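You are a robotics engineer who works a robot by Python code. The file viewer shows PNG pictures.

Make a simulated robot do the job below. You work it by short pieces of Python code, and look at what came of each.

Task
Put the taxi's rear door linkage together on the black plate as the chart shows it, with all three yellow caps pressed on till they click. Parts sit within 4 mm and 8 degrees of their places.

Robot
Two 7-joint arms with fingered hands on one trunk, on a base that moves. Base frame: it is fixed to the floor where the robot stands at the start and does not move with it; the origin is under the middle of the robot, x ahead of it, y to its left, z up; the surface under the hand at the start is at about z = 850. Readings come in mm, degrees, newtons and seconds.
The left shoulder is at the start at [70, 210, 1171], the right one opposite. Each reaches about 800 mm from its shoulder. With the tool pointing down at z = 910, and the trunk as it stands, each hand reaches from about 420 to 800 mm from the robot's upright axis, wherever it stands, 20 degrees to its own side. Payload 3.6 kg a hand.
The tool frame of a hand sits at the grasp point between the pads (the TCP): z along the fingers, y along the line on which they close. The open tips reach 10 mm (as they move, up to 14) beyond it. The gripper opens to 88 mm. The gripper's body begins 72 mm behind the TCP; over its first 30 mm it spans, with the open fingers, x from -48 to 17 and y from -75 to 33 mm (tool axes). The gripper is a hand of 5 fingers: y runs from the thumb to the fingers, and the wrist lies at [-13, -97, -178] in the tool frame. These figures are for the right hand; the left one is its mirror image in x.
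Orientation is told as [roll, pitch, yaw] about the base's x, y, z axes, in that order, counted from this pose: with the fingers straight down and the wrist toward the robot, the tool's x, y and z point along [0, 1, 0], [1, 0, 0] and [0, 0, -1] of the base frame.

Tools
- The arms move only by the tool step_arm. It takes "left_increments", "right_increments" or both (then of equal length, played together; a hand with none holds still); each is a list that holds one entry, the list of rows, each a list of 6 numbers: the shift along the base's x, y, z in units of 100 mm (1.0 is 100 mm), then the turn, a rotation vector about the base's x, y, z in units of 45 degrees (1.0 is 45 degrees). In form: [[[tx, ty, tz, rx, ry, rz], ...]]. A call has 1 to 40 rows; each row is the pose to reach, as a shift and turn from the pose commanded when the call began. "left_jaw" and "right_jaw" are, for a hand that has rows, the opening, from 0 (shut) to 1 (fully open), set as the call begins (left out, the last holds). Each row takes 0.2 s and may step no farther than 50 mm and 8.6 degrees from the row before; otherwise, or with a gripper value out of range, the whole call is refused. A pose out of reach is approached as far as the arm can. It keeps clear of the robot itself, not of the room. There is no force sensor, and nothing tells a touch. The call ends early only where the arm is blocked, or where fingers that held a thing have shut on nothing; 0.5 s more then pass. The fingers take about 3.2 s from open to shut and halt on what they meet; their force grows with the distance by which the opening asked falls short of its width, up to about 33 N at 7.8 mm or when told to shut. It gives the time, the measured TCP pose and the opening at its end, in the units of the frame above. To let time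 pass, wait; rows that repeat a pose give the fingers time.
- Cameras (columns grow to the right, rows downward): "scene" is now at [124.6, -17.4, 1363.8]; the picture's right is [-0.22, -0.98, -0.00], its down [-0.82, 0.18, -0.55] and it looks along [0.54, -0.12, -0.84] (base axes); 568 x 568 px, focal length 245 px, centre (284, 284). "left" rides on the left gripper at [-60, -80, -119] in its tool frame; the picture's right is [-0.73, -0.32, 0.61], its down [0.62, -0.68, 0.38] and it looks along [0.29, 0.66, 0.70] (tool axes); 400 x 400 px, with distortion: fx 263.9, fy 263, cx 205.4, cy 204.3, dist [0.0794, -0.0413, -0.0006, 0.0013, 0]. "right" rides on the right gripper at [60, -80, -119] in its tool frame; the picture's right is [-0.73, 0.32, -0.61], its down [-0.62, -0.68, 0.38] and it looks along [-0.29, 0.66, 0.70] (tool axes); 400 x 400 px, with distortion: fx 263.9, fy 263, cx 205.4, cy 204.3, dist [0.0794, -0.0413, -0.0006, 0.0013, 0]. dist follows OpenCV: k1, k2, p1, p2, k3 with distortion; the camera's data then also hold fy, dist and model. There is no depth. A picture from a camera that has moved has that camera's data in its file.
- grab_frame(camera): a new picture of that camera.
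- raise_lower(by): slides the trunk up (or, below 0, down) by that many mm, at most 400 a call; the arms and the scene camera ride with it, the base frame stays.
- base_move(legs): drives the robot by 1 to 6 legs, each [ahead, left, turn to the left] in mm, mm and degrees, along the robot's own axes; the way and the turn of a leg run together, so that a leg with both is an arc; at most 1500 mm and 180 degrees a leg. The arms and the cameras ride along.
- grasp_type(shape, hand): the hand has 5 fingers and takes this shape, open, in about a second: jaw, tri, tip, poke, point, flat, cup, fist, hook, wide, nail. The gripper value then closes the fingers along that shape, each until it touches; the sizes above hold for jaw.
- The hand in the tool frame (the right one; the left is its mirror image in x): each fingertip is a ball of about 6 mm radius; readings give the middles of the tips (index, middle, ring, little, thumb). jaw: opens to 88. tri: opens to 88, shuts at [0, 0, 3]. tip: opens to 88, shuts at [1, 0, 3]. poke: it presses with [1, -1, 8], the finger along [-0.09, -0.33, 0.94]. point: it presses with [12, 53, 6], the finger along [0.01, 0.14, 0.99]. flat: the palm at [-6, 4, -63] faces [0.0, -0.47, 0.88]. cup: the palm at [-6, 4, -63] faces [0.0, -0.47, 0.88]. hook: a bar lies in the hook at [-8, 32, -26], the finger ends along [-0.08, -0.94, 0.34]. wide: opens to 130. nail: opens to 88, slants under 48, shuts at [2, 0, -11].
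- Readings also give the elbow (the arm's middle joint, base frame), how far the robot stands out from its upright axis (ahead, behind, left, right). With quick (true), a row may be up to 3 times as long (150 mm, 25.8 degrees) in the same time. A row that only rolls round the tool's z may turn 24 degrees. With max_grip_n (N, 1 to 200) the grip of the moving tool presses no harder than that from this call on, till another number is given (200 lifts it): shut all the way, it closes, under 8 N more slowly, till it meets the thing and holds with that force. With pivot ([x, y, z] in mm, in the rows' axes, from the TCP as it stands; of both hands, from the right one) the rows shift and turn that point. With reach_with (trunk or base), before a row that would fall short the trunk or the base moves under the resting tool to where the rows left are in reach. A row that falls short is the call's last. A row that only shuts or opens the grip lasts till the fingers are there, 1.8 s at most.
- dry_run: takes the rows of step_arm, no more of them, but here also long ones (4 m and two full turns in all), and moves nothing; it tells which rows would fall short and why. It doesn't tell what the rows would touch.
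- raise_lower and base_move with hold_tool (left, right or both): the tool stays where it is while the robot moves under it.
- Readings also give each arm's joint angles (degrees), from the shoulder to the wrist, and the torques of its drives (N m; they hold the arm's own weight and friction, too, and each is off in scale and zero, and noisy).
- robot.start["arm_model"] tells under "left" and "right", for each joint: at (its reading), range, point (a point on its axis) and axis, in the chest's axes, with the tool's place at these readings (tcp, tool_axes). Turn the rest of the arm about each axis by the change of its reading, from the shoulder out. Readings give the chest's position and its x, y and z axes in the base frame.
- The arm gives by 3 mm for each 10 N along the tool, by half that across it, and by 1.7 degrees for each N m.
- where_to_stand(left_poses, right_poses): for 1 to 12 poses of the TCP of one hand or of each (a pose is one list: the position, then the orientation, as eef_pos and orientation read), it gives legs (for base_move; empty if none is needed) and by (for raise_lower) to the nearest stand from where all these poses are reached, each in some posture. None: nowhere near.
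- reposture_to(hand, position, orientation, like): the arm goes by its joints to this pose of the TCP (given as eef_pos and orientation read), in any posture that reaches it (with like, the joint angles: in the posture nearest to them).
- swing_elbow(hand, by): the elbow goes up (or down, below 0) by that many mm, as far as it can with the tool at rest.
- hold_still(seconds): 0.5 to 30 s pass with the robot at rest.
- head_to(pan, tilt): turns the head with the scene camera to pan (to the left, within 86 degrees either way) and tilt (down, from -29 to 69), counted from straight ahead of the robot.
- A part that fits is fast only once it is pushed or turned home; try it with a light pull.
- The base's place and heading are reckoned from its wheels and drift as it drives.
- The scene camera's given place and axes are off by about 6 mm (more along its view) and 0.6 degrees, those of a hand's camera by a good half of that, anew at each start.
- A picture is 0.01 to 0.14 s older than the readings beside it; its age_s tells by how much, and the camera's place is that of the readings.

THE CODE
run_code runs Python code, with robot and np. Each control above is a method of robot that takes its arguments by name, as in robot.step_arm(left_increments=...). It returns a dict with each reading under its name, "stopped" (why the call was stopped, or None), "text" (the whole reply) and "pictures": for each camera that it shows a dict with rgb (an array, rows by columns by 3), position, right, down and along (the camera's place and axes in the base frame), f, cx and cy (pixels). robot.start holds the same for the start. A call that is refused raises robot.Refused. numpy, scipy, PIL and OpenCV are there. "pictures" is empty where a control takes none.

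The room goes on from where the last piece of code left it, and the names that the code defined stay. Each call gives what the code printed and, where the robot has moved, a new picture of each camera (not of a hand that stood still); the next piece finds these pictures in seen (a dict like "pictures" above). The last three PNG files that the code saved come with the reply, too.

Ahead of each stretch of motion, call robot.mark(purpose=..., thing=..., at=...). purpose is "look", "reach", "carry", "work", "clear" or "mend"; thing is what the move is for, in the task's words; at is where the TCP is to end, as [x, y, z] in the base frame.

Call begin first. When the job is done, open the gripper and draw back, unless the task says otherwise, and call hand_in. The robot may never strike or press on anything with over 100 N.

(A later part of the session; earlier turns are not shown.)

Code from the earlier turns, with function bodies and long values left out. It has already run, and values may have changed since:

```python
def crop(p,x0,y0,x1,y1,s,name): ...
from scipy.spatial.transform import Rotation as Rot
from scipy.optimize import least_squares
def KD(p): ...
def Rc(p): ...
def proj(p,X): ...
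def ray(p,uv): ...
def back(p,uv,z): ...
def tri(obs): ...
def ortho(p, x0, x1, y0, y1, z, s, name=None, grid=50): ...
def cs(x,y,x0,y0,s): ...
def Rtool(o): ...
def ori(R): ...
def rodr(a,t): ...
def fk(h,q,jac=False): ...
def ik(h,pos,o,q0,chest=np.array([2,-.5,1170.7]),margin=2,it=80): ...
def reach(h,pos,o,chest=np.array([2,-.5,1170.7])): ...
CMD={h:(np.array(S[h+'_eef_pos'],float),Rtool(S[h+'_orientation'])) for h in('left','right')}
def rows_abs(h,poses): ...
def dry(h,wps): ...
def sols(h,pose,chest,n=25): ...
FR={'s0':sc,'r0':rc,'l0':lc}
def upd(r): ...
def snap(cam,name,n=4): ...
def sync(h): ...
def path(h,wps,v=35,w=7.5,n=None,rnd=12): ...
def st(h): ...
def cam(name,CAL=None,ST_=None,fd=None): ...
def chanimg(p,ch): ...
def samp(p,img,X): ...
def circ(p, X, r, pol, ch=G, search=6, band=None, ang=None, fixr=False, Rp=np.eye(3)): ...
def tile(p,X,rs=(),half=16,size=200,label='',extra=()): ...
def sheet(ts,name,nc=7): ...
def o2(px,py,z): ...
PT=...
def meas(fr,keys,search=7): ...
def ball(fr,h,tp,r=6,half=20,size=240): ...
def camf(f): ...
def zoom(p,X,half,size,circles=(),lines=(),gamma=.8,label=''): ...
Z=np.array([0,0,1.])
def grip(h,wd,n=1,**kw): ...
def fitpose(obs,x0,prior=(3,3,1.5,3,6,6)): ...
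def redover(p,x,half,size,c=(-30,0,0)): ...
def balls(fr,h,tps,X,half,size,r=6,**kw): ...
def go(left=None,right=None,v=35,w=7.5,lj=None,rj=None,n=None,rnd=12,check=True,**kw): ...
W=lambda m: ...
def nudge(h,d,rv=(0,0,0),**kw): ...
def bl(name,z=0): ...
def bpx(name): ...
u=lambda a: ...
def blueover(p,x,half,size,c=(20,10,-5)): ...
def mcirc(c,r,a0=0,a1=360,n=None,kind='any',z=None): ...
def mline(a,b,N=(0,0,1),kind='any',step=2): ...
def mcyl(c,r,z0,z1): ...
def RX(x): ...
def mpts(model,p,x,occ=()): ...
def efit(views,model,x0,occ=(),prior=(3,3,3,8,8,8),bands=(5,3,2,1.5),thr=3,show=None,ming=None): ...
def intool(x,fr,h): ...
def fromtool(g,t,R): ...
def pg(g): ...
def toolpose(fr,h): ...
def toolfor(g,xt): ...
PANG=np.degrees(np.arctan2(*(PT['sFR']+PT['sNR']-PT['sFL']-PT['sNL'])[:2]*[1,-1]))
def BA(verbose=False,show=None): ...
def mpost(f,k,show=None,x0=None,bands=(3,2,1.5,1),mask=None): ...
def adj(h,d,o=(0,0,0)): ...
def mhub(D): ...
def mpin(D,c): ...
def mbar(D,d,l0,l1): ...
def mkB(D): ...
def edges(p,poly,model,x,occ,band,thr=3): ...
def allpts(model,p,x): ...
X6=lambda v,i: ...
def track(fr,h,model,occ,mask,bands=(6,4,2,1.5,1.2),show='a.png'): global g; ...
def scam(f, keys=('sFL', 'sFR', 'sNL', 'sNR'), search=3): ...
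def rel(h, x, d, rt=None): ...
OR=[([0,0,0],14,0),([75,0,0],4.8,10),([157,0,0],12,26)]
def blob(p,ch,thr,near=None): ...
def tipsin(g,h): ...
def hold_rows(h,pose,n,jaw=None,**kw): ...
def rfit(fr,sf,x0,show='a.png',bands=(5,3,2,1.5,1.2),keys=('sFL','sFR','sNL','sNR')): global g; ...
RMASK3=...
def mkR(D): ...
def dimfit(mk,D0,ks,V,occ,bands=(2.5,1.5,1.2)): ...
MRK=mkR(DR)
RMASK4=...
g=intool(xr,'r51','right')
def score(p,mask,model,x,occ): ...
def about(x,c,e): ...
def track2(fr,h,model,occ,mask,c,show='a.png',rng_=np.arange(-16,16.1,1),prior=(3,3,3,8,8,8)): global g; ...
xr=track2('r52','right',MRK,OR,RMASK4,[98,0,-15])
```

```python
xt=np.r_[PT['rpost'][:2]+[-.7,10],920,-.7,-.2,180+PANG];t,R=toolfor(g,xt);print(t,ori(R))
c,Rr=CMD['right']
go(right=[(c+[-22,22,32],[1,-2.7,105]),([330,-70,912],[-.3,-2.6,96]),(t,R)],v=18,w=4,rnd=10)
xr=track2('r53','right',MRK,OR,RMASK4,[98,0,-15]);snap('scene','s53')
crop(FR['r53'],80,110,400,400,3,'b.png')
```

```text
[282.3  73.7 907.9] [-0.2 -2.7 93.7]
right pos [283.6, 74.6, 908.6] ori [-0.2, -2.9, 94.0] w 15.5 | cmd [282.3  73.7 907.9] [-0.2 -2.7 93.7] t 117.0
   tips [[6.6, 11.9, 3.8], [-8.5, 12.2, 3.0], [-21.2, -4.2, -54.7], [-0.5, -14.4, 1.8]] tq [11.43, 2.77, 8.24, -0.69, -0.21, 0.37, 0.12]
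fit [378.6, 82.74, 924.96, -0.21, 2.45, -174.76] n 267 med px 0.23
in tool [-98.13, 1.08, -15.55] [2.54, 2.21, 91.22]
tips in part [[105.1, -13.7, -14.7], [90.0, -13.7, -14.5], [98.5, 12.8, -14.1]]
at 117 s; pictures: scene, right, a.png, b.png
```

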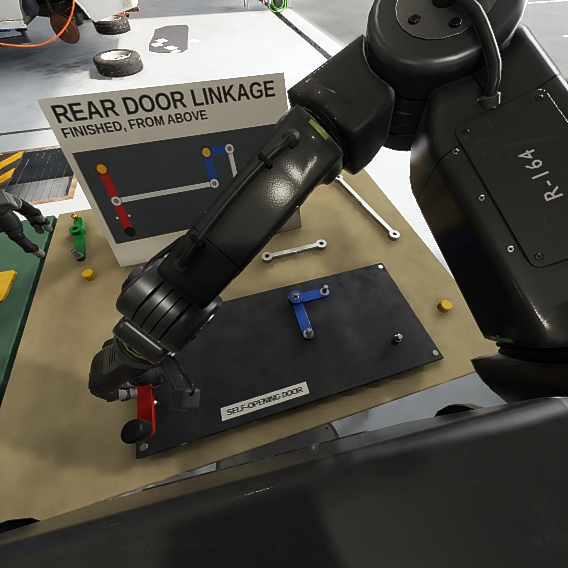

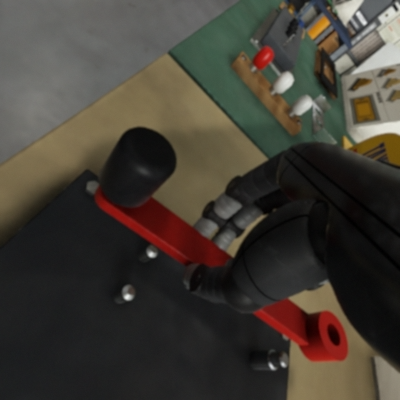

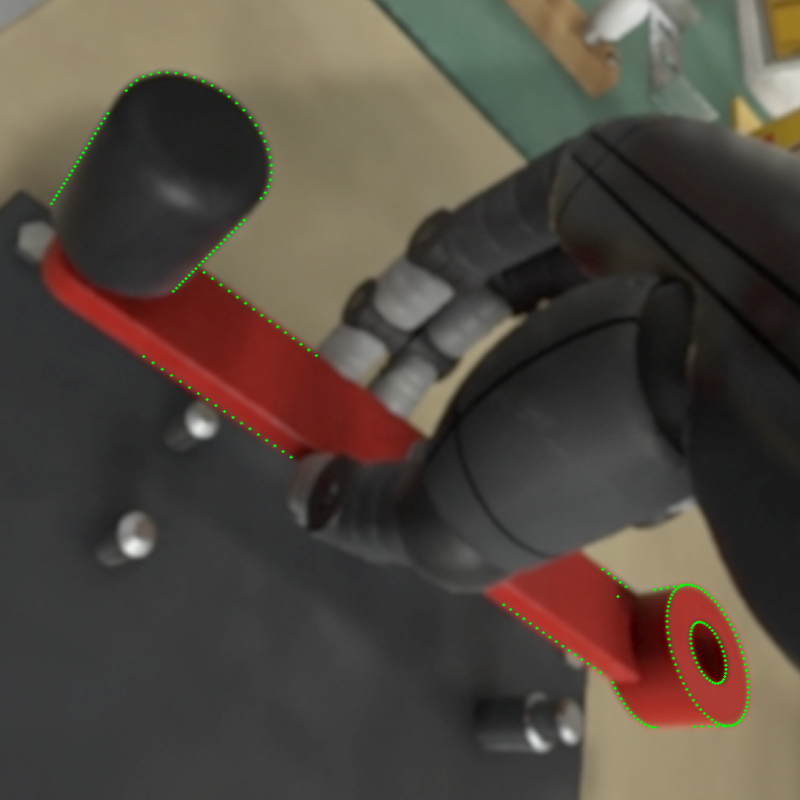

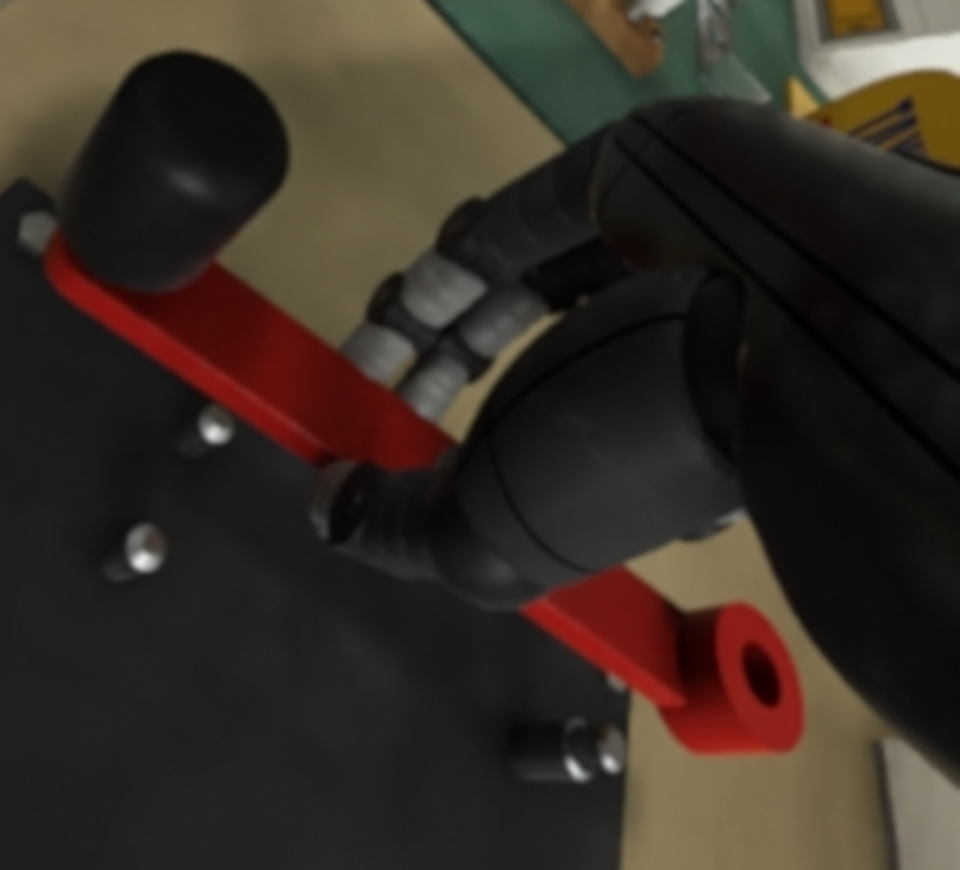

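```python
MP=[mcirc([0,0,-.6],4.1,kind='back'),mcyl([0,0,0],4.4,-7.5,-1.5),mcyl([0,0,0],5.7,-25,-12),mcirc([0,0,-26.3],5.7,kind='front')]
OP=[([0,0,0],4.3,-.6),([0,0,0],5.7,-10.5)]
p=cam('r53');X,im=mpost('r53','rpost',show='a.png',bands=(4,3,2,1.5,1))
MS=[mcyl([0,0,0],3.8,-11,-2),mcirc([0,0,-1.5],3.8),mcirc([0,0,-12],3.8,kind='front')]
out=[]
for k,uv in(('stL',cs(216,425,80,110,3)),('stR',cs(146,547,80,110,3))):
    for z in(871,872,873):print(k,back(p,uv,z))
    out.append(back(p,uv,872))
sheet([zoom(p,o,16,500,[(o,3.9),(o-10.5*Z,3.9)],gamma=.5) for o in out],'b.png')
mid=(out[0]+out[1])/2;d=mid-X;print(np.degrees(np.arctan2(d[1],d[0])),np.hypot(*d[:2]),np.linalg.norm(out[0]-out[1]))
```

```text
fit [379.84, 68.92, 887.87, -0.0, -0.0, -0.0] n 59 med px 0.27
stL [264.6  76.7 871. ]
stL [264.4  76.1 872. ]
stL [264.1  75.5 873. ]
stR [266.6  46.9 871. ]
stR [266.3  46.5 872. ]
stR [266.   46.1 873. ]
-176.18804328188202 114.75645578753839 29.675983559065696
at 117 s; pictures: a.png, b.png
```

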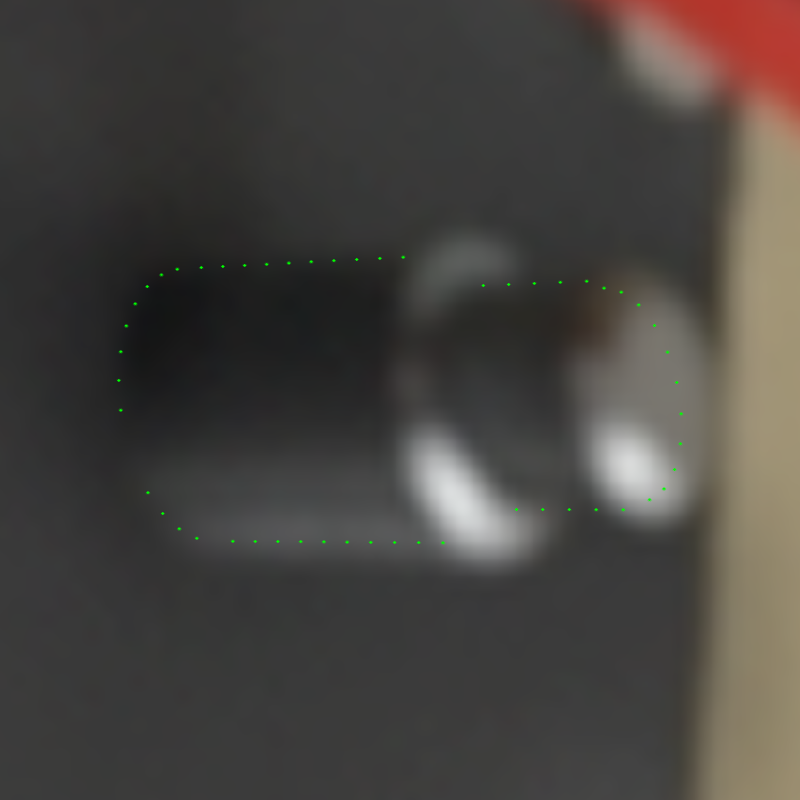

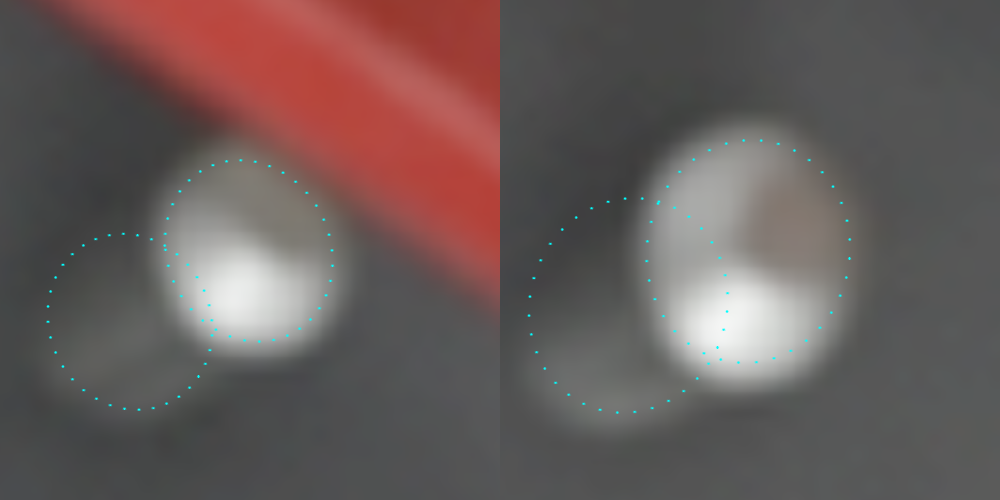

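```python
rt=[-.7,-.4,180+PANG]
go(right=[rel('right',xr,[1.6,-13.6,-15.5],rt)],n=4)
xr=track2('r54','right',MRK,OR,RMASK4,[98,0,-15],rng_=np.arange(-4,4.1,1));p=cam('r54')
X0=np.array([380.2,69.1,887.9]);S0=np.array([266.3,46.5,872])
sheet([zoom(p,X0-8*Z,35,700,[(X0,4.4),(X0-10.5*Z,5.7),(X0-26.3*Z,5.7)],gamma=.45),zoom(p,S0,18,700,[(S0,4.3),(S0-10.5*Z,4)],gamma=.5)],'b.png')
```

```text
right pos [283.2, 62.7, 896.1] ori [2.5, -3.4, 92.3] w 15.5 | cmd [283.   62.2 897.3] [ 2.6 -3.1 92.3] t 118.2
   tips [[6.6, 11.9, 3.8], [-8.5, 12.2, 3.0], [-21.2, -4.2, -54.7], [-1.6, -14.9, 2.1]] tq [12.36, 1.75, 8.49, -0.55, -0.1, 0.36, 0.12]
fit [381.58, 67.68, 908.04, -0.58, -1.13, -176.26] n 266 med px 0.24
in tool [-98.37, 1.28, -14.08] [2.9, 1.3, 91.42]
tips in part [[105.1, -14.0, -14.8], [89.9, -13.9, -14.4], [97.5, 13.1, -14.6]]
at 118 s; pictures: scene, right, a.png, b.png
```

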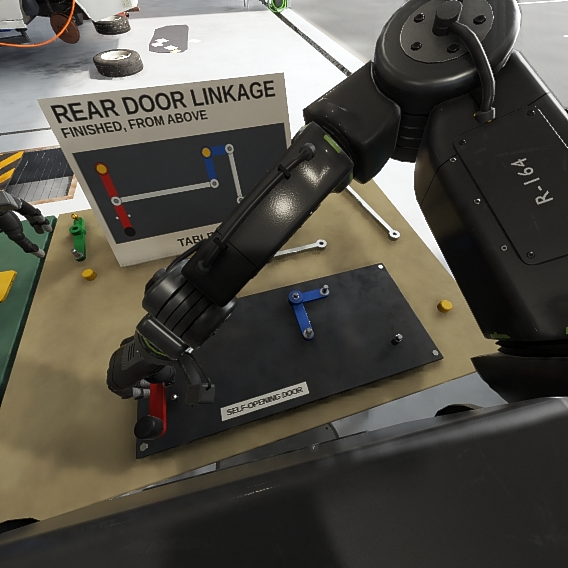

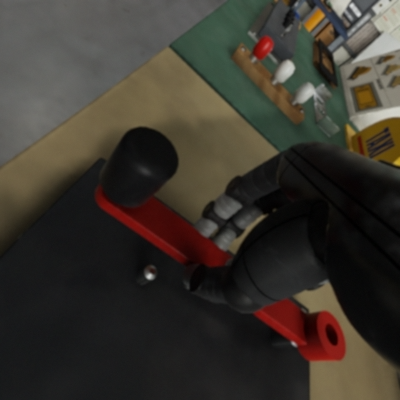

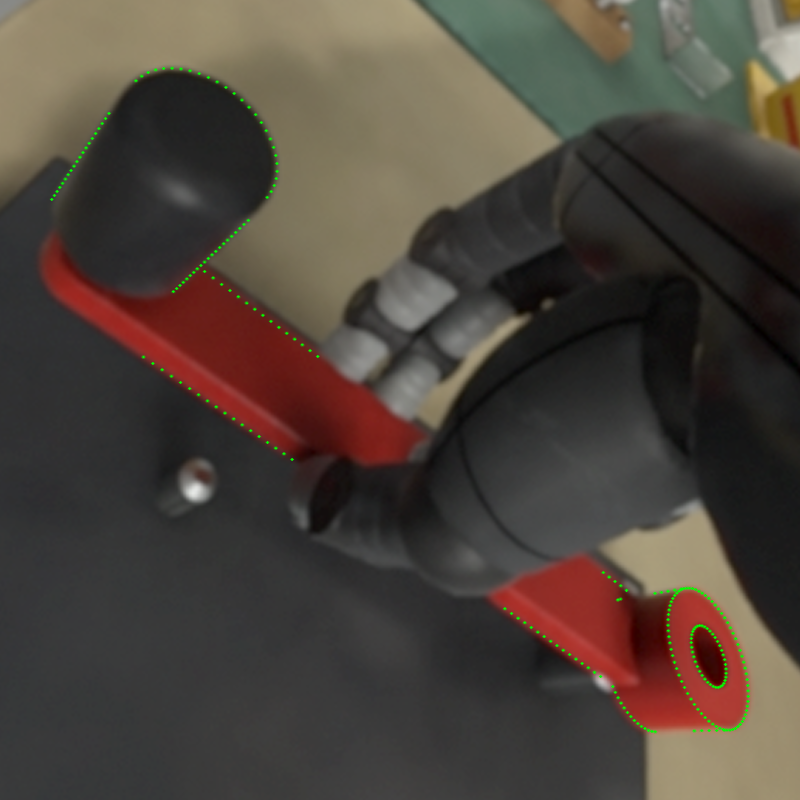

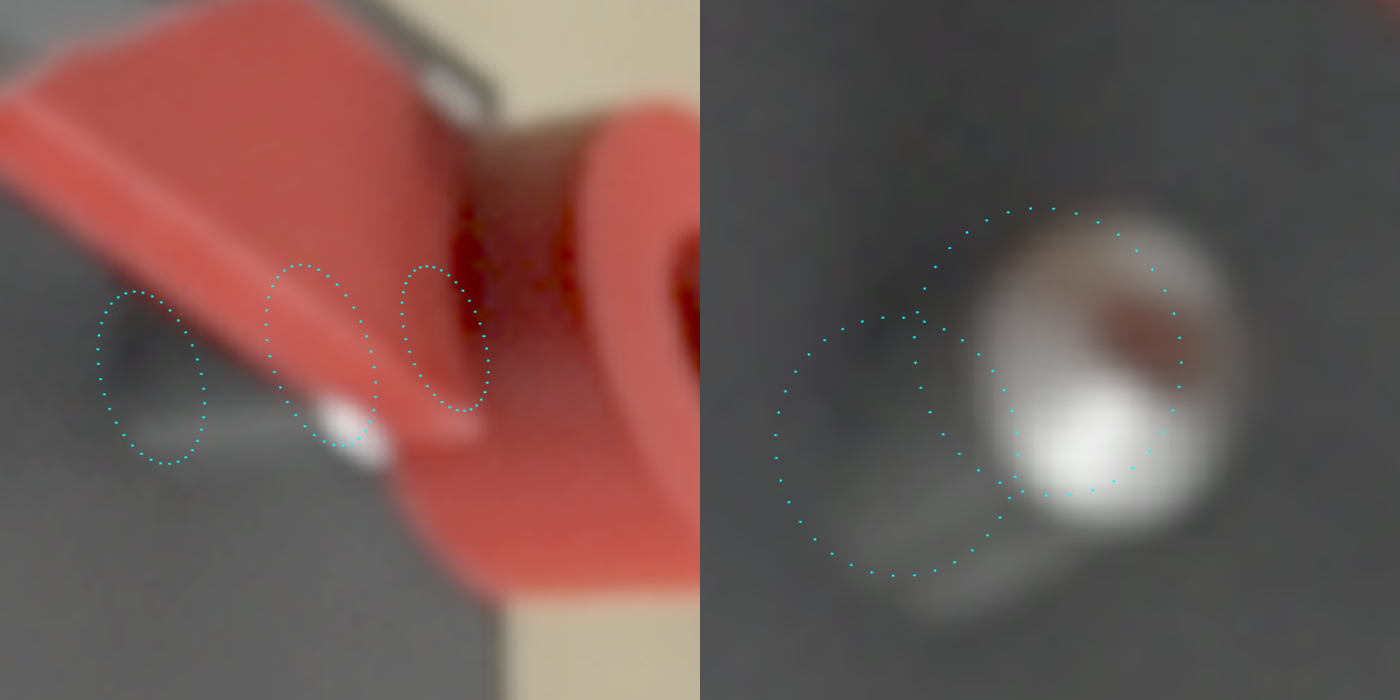

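```python
def shiftfrom(p,L):
    s_=least_squares(lambda d:np.r_[np.concatenate([(proj(p,X+d)-proj(p,X)-o)/sg for X,o,sg in L]),d/[1.5,1.5,.8]],np.zeros(3));print('shift',np.round(s_.x,2).tolist(),s_.fun);return s_.x
d=shiftfrom(p,[(S0,[3.1,.8],.3),(X0-10.5*Z,[1.0,1.0],.5)])
e=(X0+d-(xr[:3]+RX(xr)@[0,0,-8]))*[1,1,0];print(e)
go(right=[rel('right',xr,e),rel('right',xr,e-10.5*Z)],n=4,rnd=0)
xr=track2('r55','right',MRK,OR,RMASK4,[98,0,-15],rng_=np.arange(-8,8.1,1));p=cam('r55')
sheet([zoom(p,X0-8*Z,35,700,[(X0,4.4),(X0-10.5*Z,5.7),(X0-26.3*Z,5.7)],gamma=.45),zoom(p,S0,18,700,[(S0,4.3),(S0-10.5*Z,4)],gamma=.5)],'b.png')
```

```text
shift [1.88, 0.75, -0.31] [-0.6  0.5  1.1 -1.2  1.3  0.5 -0.4]
[ 0.7  2.1 -0. ]
right pos [284.7, 64.9, 886.5] ori [2.5, -3.4, 92.3] w 15.5 | cmd [283.7  64.3 886.8] [ 2.6 -3.1 92.3] t 119.3
   tips [[6.6, 11.9, 3.8], [-8.5, 12.2, 3.0], [-21.2, -4.2, -54.7], [-1.6, -14.9, 2.1]] tq [11.77, 1.53, 8.46, -0.46, -0.21, 0.36, 0.13]
fit [380.16, 69.03, 896.93, -0.27, -1.04, -176.35] n 267 med px 0.26
in tool [-98.34, 1.26, -14.3] [3.15, 1.48, 91.38]
tips in part [[105.1, -14.0, -14.6], [90.0, -13.9, -14.2], [97.5, 13.0, -14.6]]
at 119 s; pictures: scene, right, a.png, b.png
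```

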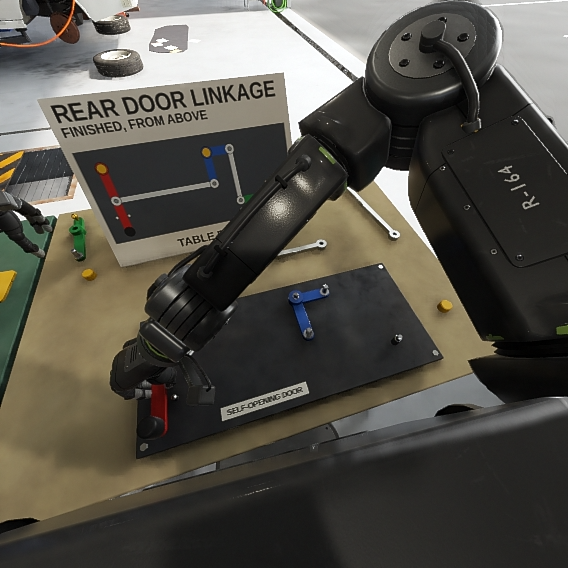

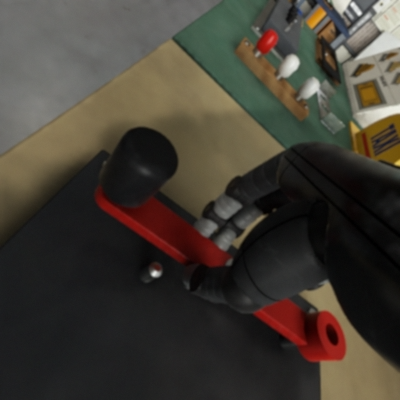

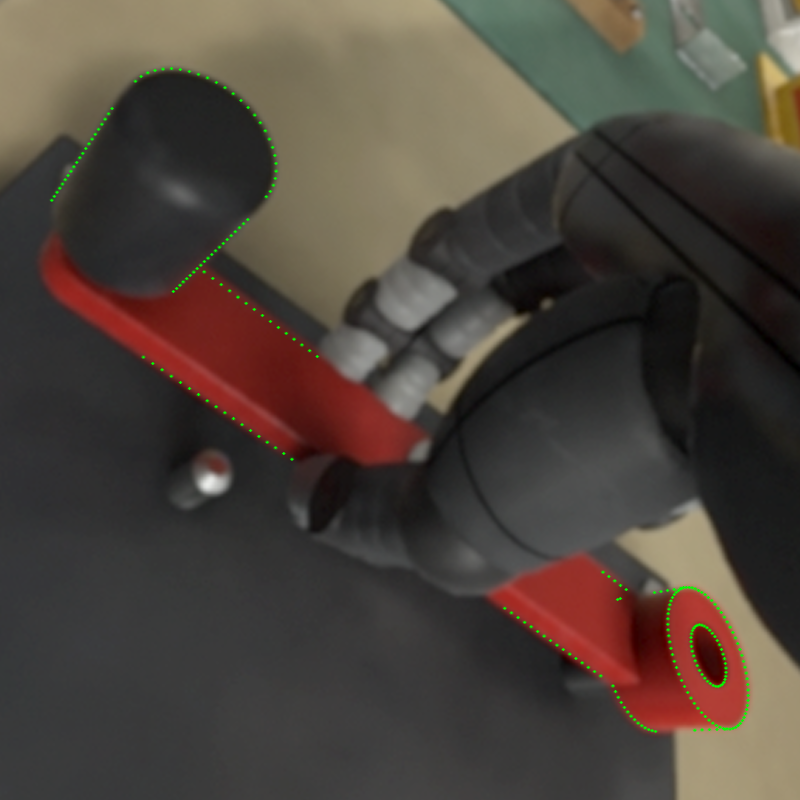

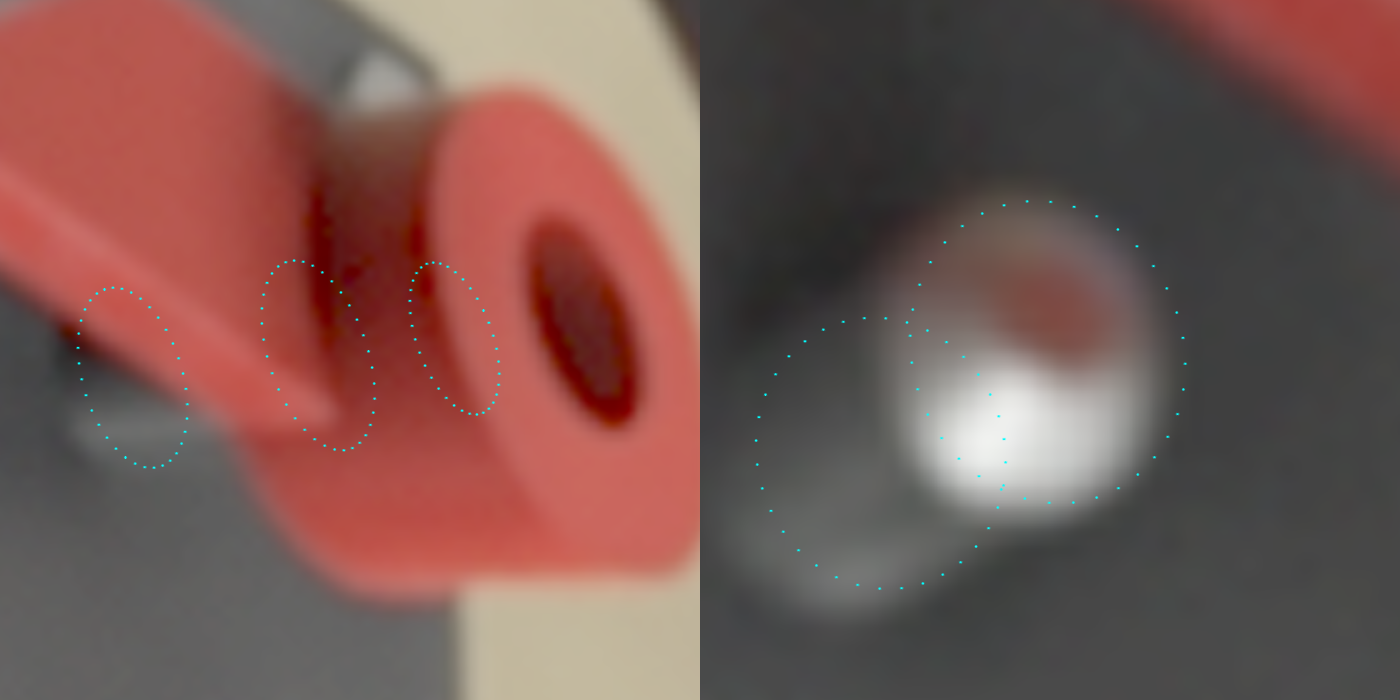

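```python
d=shiftfrom(p,[(S0,[-1.35,0],.3),(X0-24*Z,[-1.5,.3],.5)])
e=(X0+d-(xr[:3]+RX(xr)@[0,0,-14]))*[1,1,0];print(e)
go(right=[rel('right',xr,e),rel('right',xr,e-9*Z,[-.5,-.4,xr[5]])],n=4,rnd=0)
xr=track2('r56','right',MRK,OR,RMASK4,[98,0,-15],rng_=np.arange(-8,8.1,1));p=cam('r56')
```

```text
shift [-0.54, -0.25, -0.52] [-0.2  0.2  0.7 -0.6 -0.4 -0.2 -0.6]
[-0.2 -0.2  0. ]
right pos [284.1, 64.7, 878.0] ori [2.1, -3.6, 92.3] w 14.9 | cmd [283.6  64.1 876.7] [ 2.  -3.4 92.3] t 120.5
   tips [[6.3, 12.1, 2.6], [-8.5, 12.2, 3.0], [-21.2, -4.2, -54.7], [-0.1, -15.9, 1.9]] tq [11.34, 1.58, 8.06, 0.14, -0.16, 0.35, 0.11]
fit [381.73, 68.27, 884.19, -1.9, -3.76, -175.68] n 265 med px 0.29
in tool [-99.1, 0.98, -9.14] [1.82, -1.91, 91.69]
tips in part [[104.6, -14.7, -14.8], [89.8, -14.4, -14.7], [99.0, 13.5, -14.8]]
at 120 s; pictures: scene, right, a.png
```

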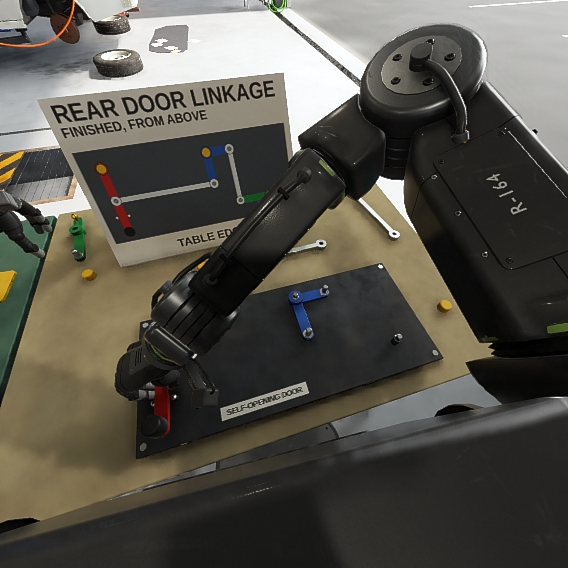

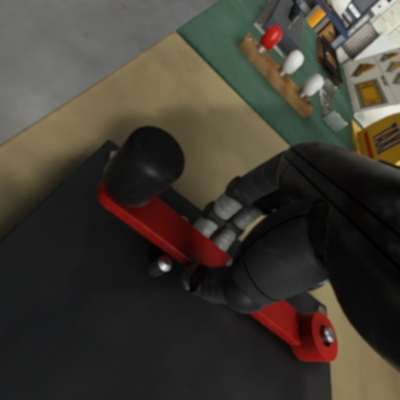

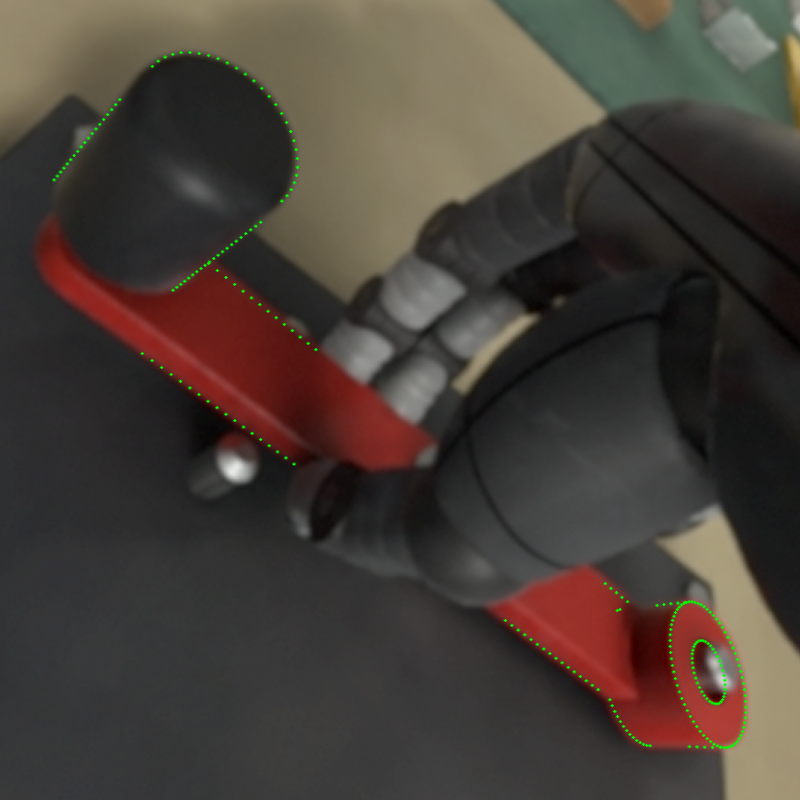

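```python
Xs,rr,e=circ(p,S0,4.3,-1,search=3);print(Xs,rr);print('right stop in lever',RX(xr).T@(Xs-xr[:3]))
XL=Xs+[-1.9,29.6,0];print('left stop in lever',RX(xr).T@(XL-xr[:3]))
for f in('r53','r54','r55'):print(circ(cam(f),S0,4.3,-1,search=3))
sheet([zoom(p,(Xs+XL)/2,55,1000,[(Xs,4.3),(XL,4.3)],gamma=.5)],'a.png')
snap('scene','s56');crop(FR['s56'],120,360,220,460,9,'b.png')
```

```text
[267.2  46.  872. ] 4.060626451462701
right stop in lever [114.8  14.2 -19.3]
left stop in lever [114.5 -15.4 -20.3]
(array([266.5,  46.5, 872. ]), np.float64(4.172128899012472), np.float64(0.12101672762102164))
(array([268.4,  47.4, 872. ]), np.float64(4.256413573643695), np.float64(0.12876003316017212))
(array([265.6,  46. , 872. ]), np.float64(4.1766034008537165), np.float64(0.09877201067829584))
at 120 s; pictures: a.png, b.png
```

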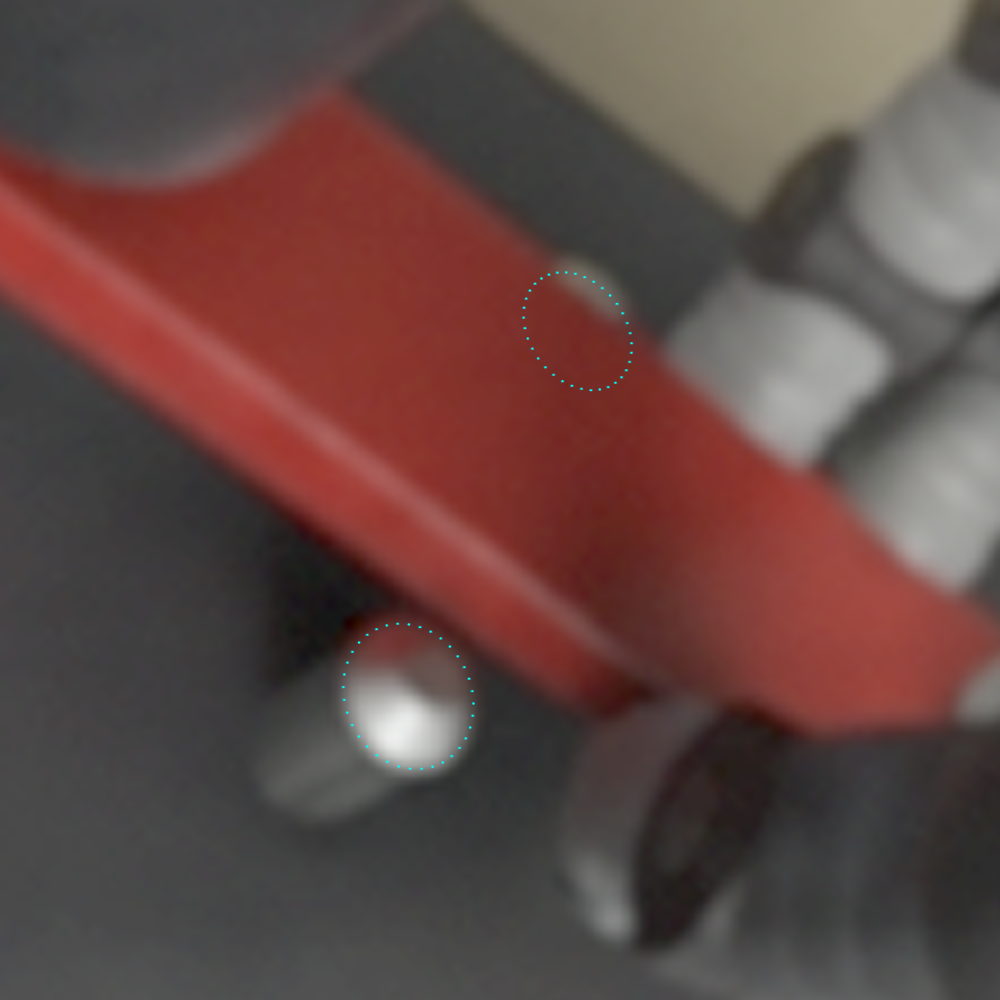

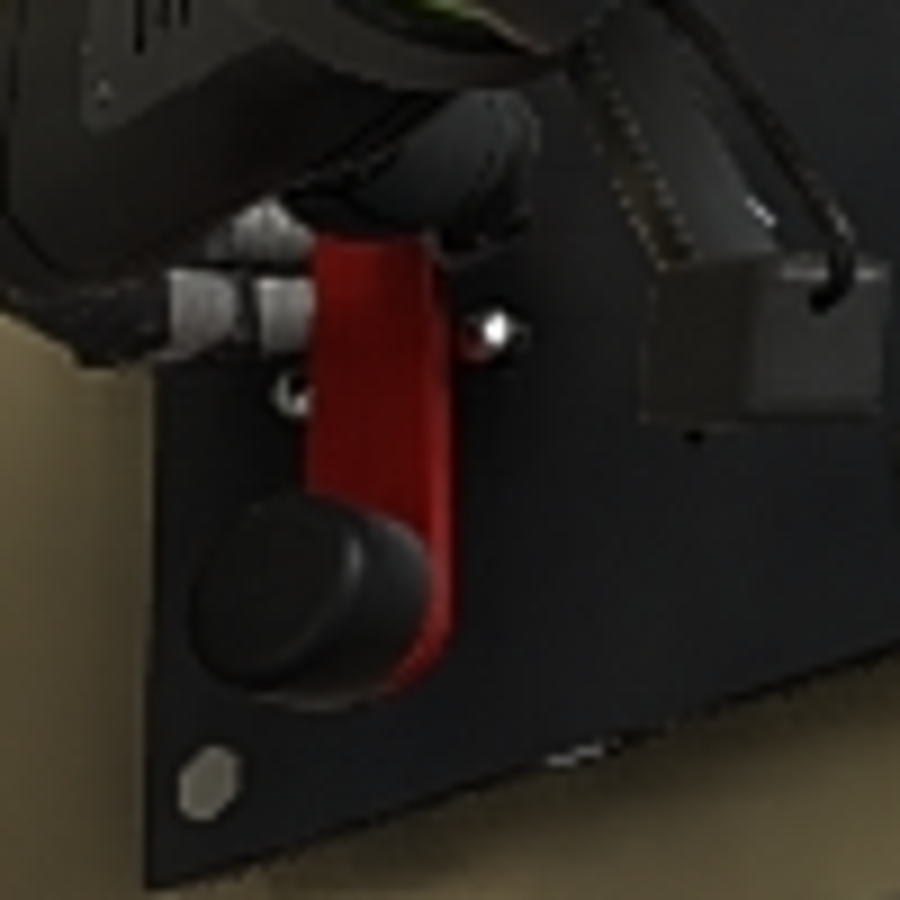

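```python
nudge('right',[.2,.4,-7],n=3)
xr=track2('r57','right',MRK,OR,RMASK4,[98,0,-15],rng_=np.arange(-8,8.1,1))
```

```text
right pos [283.9, 64.6, 871.0] ori [2.1, -3.6, 92.3] w 14.9 | cmd [283.8  64.5 869.7] [ 2.  -3.4 92.3] t 121.2
   tips [[6.8, 11.7, 3.7], [-8.5, 12.2, 3.0], [-21.2, -4.2, -54.7], [-0.1, -15.9, 1.9]] tq [11.86, 0.45, 7.66, -0.2, -0.24, 0.38, 0.08]
fit [381.28, 68.4, 880.31, -1.64, -2.0, -175.47] n 265 med px 0.39
in tool [-98.56, 1.41, -12.18] [2.11, -0.16, 92.07]
tips in part [[104.9, -14.7, -15.6], [89.6, -14.6, -14.9], [99.0, 13.2, -14.9]]
at 121 s; pictures: scene, right, a.png
```

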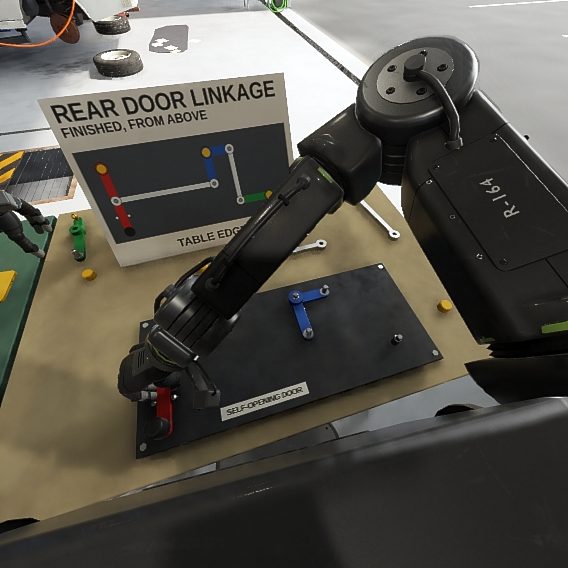

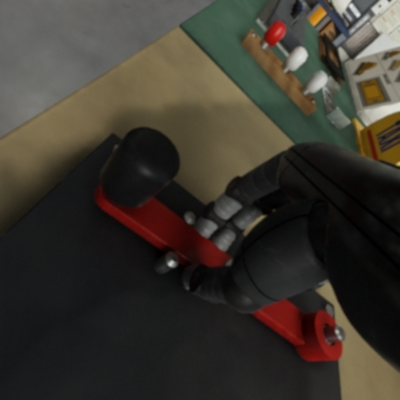

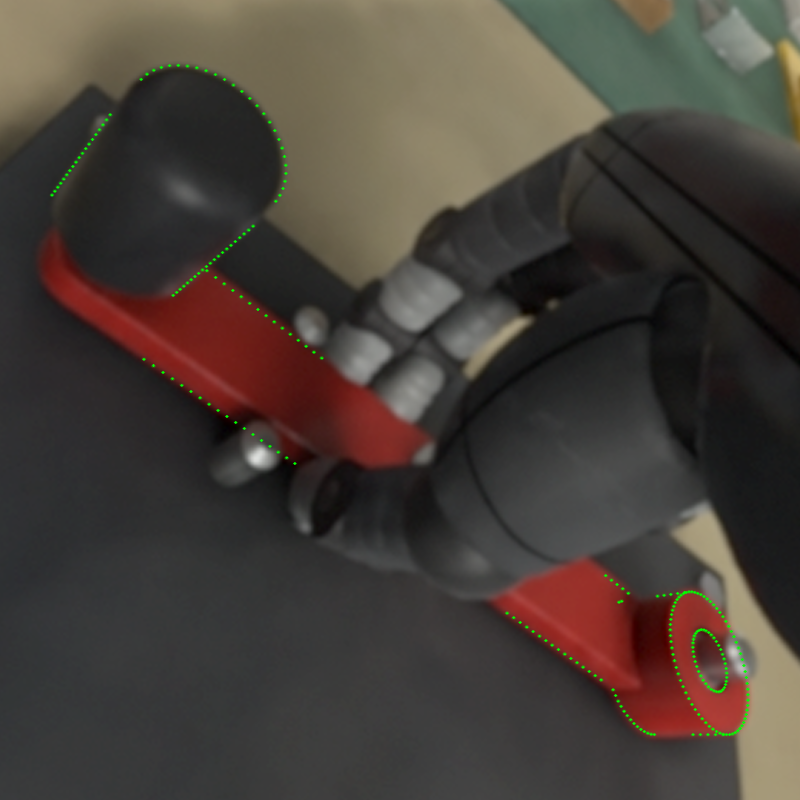

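```python
robot.mark(purpose='clear',thing='red lever',at=list(CMD['right'][0]+50*Z))
hold_rows('right',CMD['right'],2,34)
nudge('right',[0,0,50],v=22)
snap('right','r58')
xr=efit([(cam('r58'),RMASK3)],MRK,[381,68.8,878.8,0,0,-176],OR,bands=(4,3,2,1.5,1.2),show='a.png')
p=camf('l21');Pn=back(p,cs(441,566,100,50,3),878.2);d=Pn-PT['ghub'];print(Pn,np.hypot(*d[:2]),np.degrees(np.arctan2(d[1],d[0])))
print(tri([(p,cs(301,339,100,50,3)),(camf('s0'),cs(137,651,100,90,5)),(camf('s2'),proj(FR['s2'],[850-117/1.5,380-83/1.5,865]))]))
ortho(p,590,770,230,330,857.5,5,'b.png',10)
```

```text
right pos [283.7, 64.4, 871.5] ori [2.0, -3.5, 92.2] w 36.0 | cmd [283.8  64.5 869.7] [ 2.  -3.4 92.3] t 123.0
   tips [[7.6, 23.2, 4.7], [-8.5, 22.9, 2.8], [-21.1, -4.9, -47.5], [0.3, -24.9, 2.0]] tq [11.17, 0.57, 4.44, 0.44, 0.03, -0.16, 0.01]
right pos [282.8, 66.0, 920.1] ori [2.0, -3.7, 92.4] w 33.2 | cmd [283.8  64.5 919.7] [ 2.  -3.4 92.3] t 124.5
   tips [[7.6, 23.2, 4.7], [-8.5, 22.9, 2.8], [-20.7, -6.5, -46.9], [-0.5, -24.1, 2.6]] tq [11.0, 3.29, 7.36, -0.72, -0.09, 0.22, 0.06]
fit [381.34, 69.07, 878.07, -1.51, -1.71, -175.22] n 263 med px 0.34
[613.1 264.8 878.2] 86.73810833481781 -166.21984754900126
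(array([738.1, 293.9, 872.5]), [array([-0. , -0.7]), array([-0.1, -0.2]), array([0. , 0.5])])
at 124 s; pictures: scene, right, a.png, b.png
```

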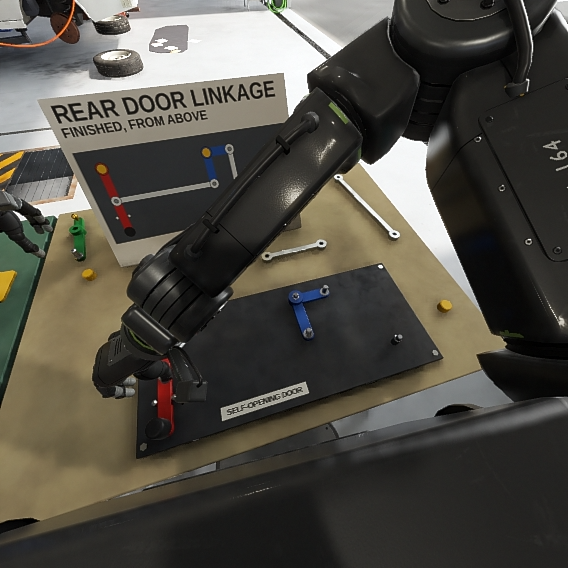

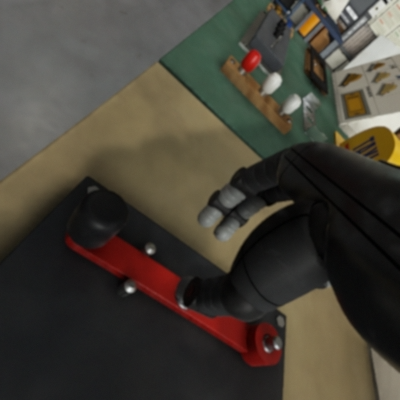

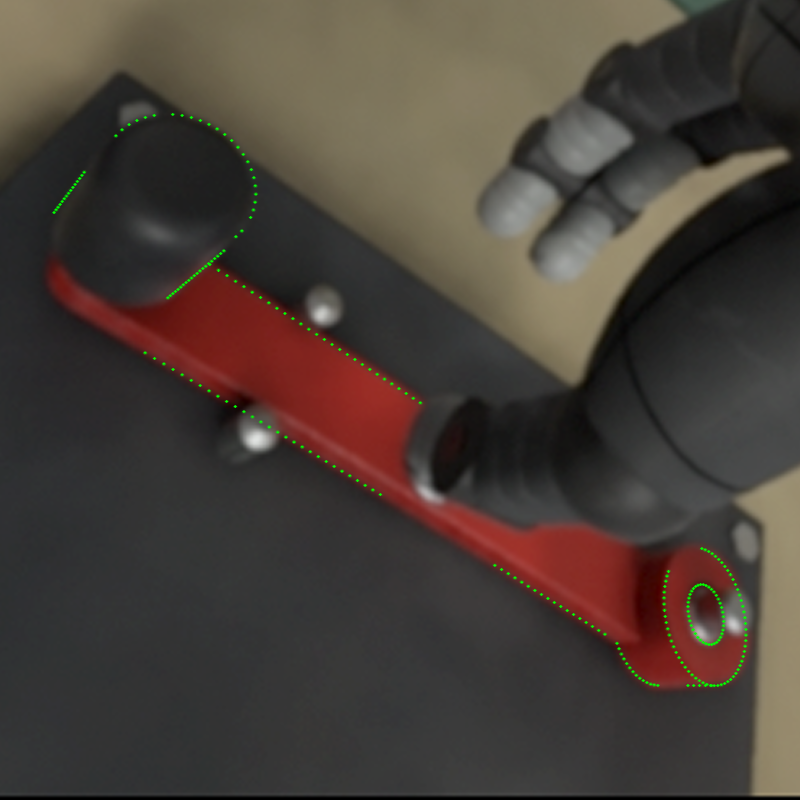

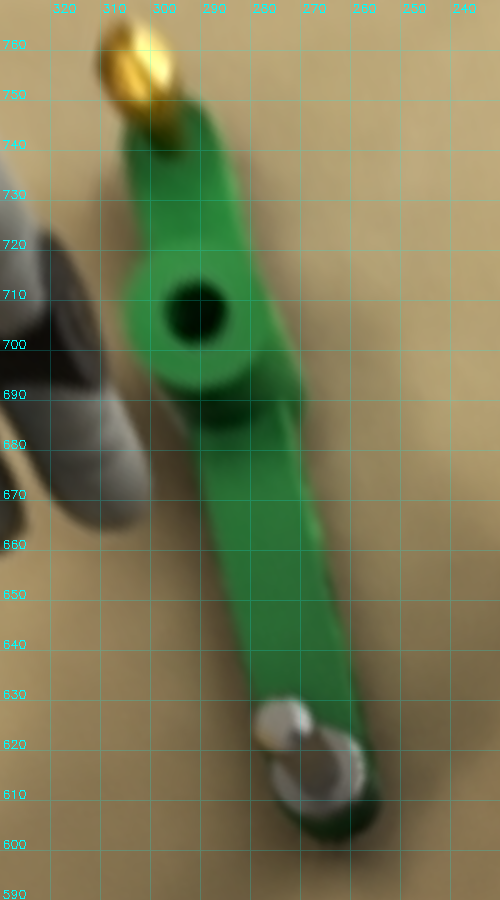

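```python
q=camf('s42')
LN=circ(q,PT['lgN'],4.8,1,search=8)[0];LF=circ(q,PT['lgF'],4.8,1,search=6)[0];LC=(LN+LF)/2;la=np.degrees(np.arctan2(*(LF-LN)[1::-1]));print(LC,la)
G0=PT['ghub']*[1,1,0]
robot.mark(purpose='reach',thing='green lever',at=list(G0+866*Z))
adj('left',[-.6,-.4,.4],[0,0,.15])
go(left=[(G0+892*Z,[0,0,11])],lj=36,right=[([470,-250,965],[0,0,20]),(LC*[1,1,0]+[-20,0,945],[0,0,la-90+10])],v=35,w=8,rnd=30)
snap('left','l59');snap('right','r59');snap('scene','s59')
crop(FR['l59'],130,130,400,400,3,'a.png')
q=scam('s59');xr=efit([q],MRK,[381,68.8,878.8,0,0,-176],OR,prior=(1,1,.3,3,3,3),bands=(2,1.5,1.2),show='b.png')
xr=efit([q,(cam('r58'),RMASK3+[[(115,275),(142,275),(142,300),(115,300)]])],MRK,xr,OR,bands=(2,1.5,1.2))
```

```text
[ 649.1 -428.   862.4] 13.12427310291559
left pos [698.4, 286.4, 890.9] ori [-0.1, 0.4, 10.6] w 34.1 | cmd [697.3 285.5 892. ] [ 0.  0. 11.] t 129.7
   tips [[-6.4, 24.3, 3.5], [7.9, 23.5, 4.2], [20.8, -5.8, -45.5], [0.2, -24.6, 2.3]] tq [14.44, -0.83, 5.55, -1.28, -0.37, 0.39, -0.03]
right pos [630.2, -426.4, 945.1] ori [0.1, 0.3, -66.8] w 33.2 | cmd [ 629.1 -428.   945. ] [  0.    0.  -66.9] t 129.7
   tips [[7.6, 23.2, 4.7], [-8.5, 22.9, 2.8], [-20.7, -6.5, -46.9], [-0.5, -24.1, 2.6]] tq [15.89, -4.83, 6.33, -1.64, -0.33, -0.13, 0.06]
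s59 reg [0.12, -0.01, -0.02, 0.01, -0.04, 0.03, -0.02, -0.04]
fit [381.36, 69.2, 878.52, -1.44, -0.72, -175.93] n 409 med px 0.18
fit [381.55, 69.33, 877.95, -1.31, -0.55, -175.98] n 657 med px 0.25
at 130 s; pictures: scene, right, left, a.png, b.png
```

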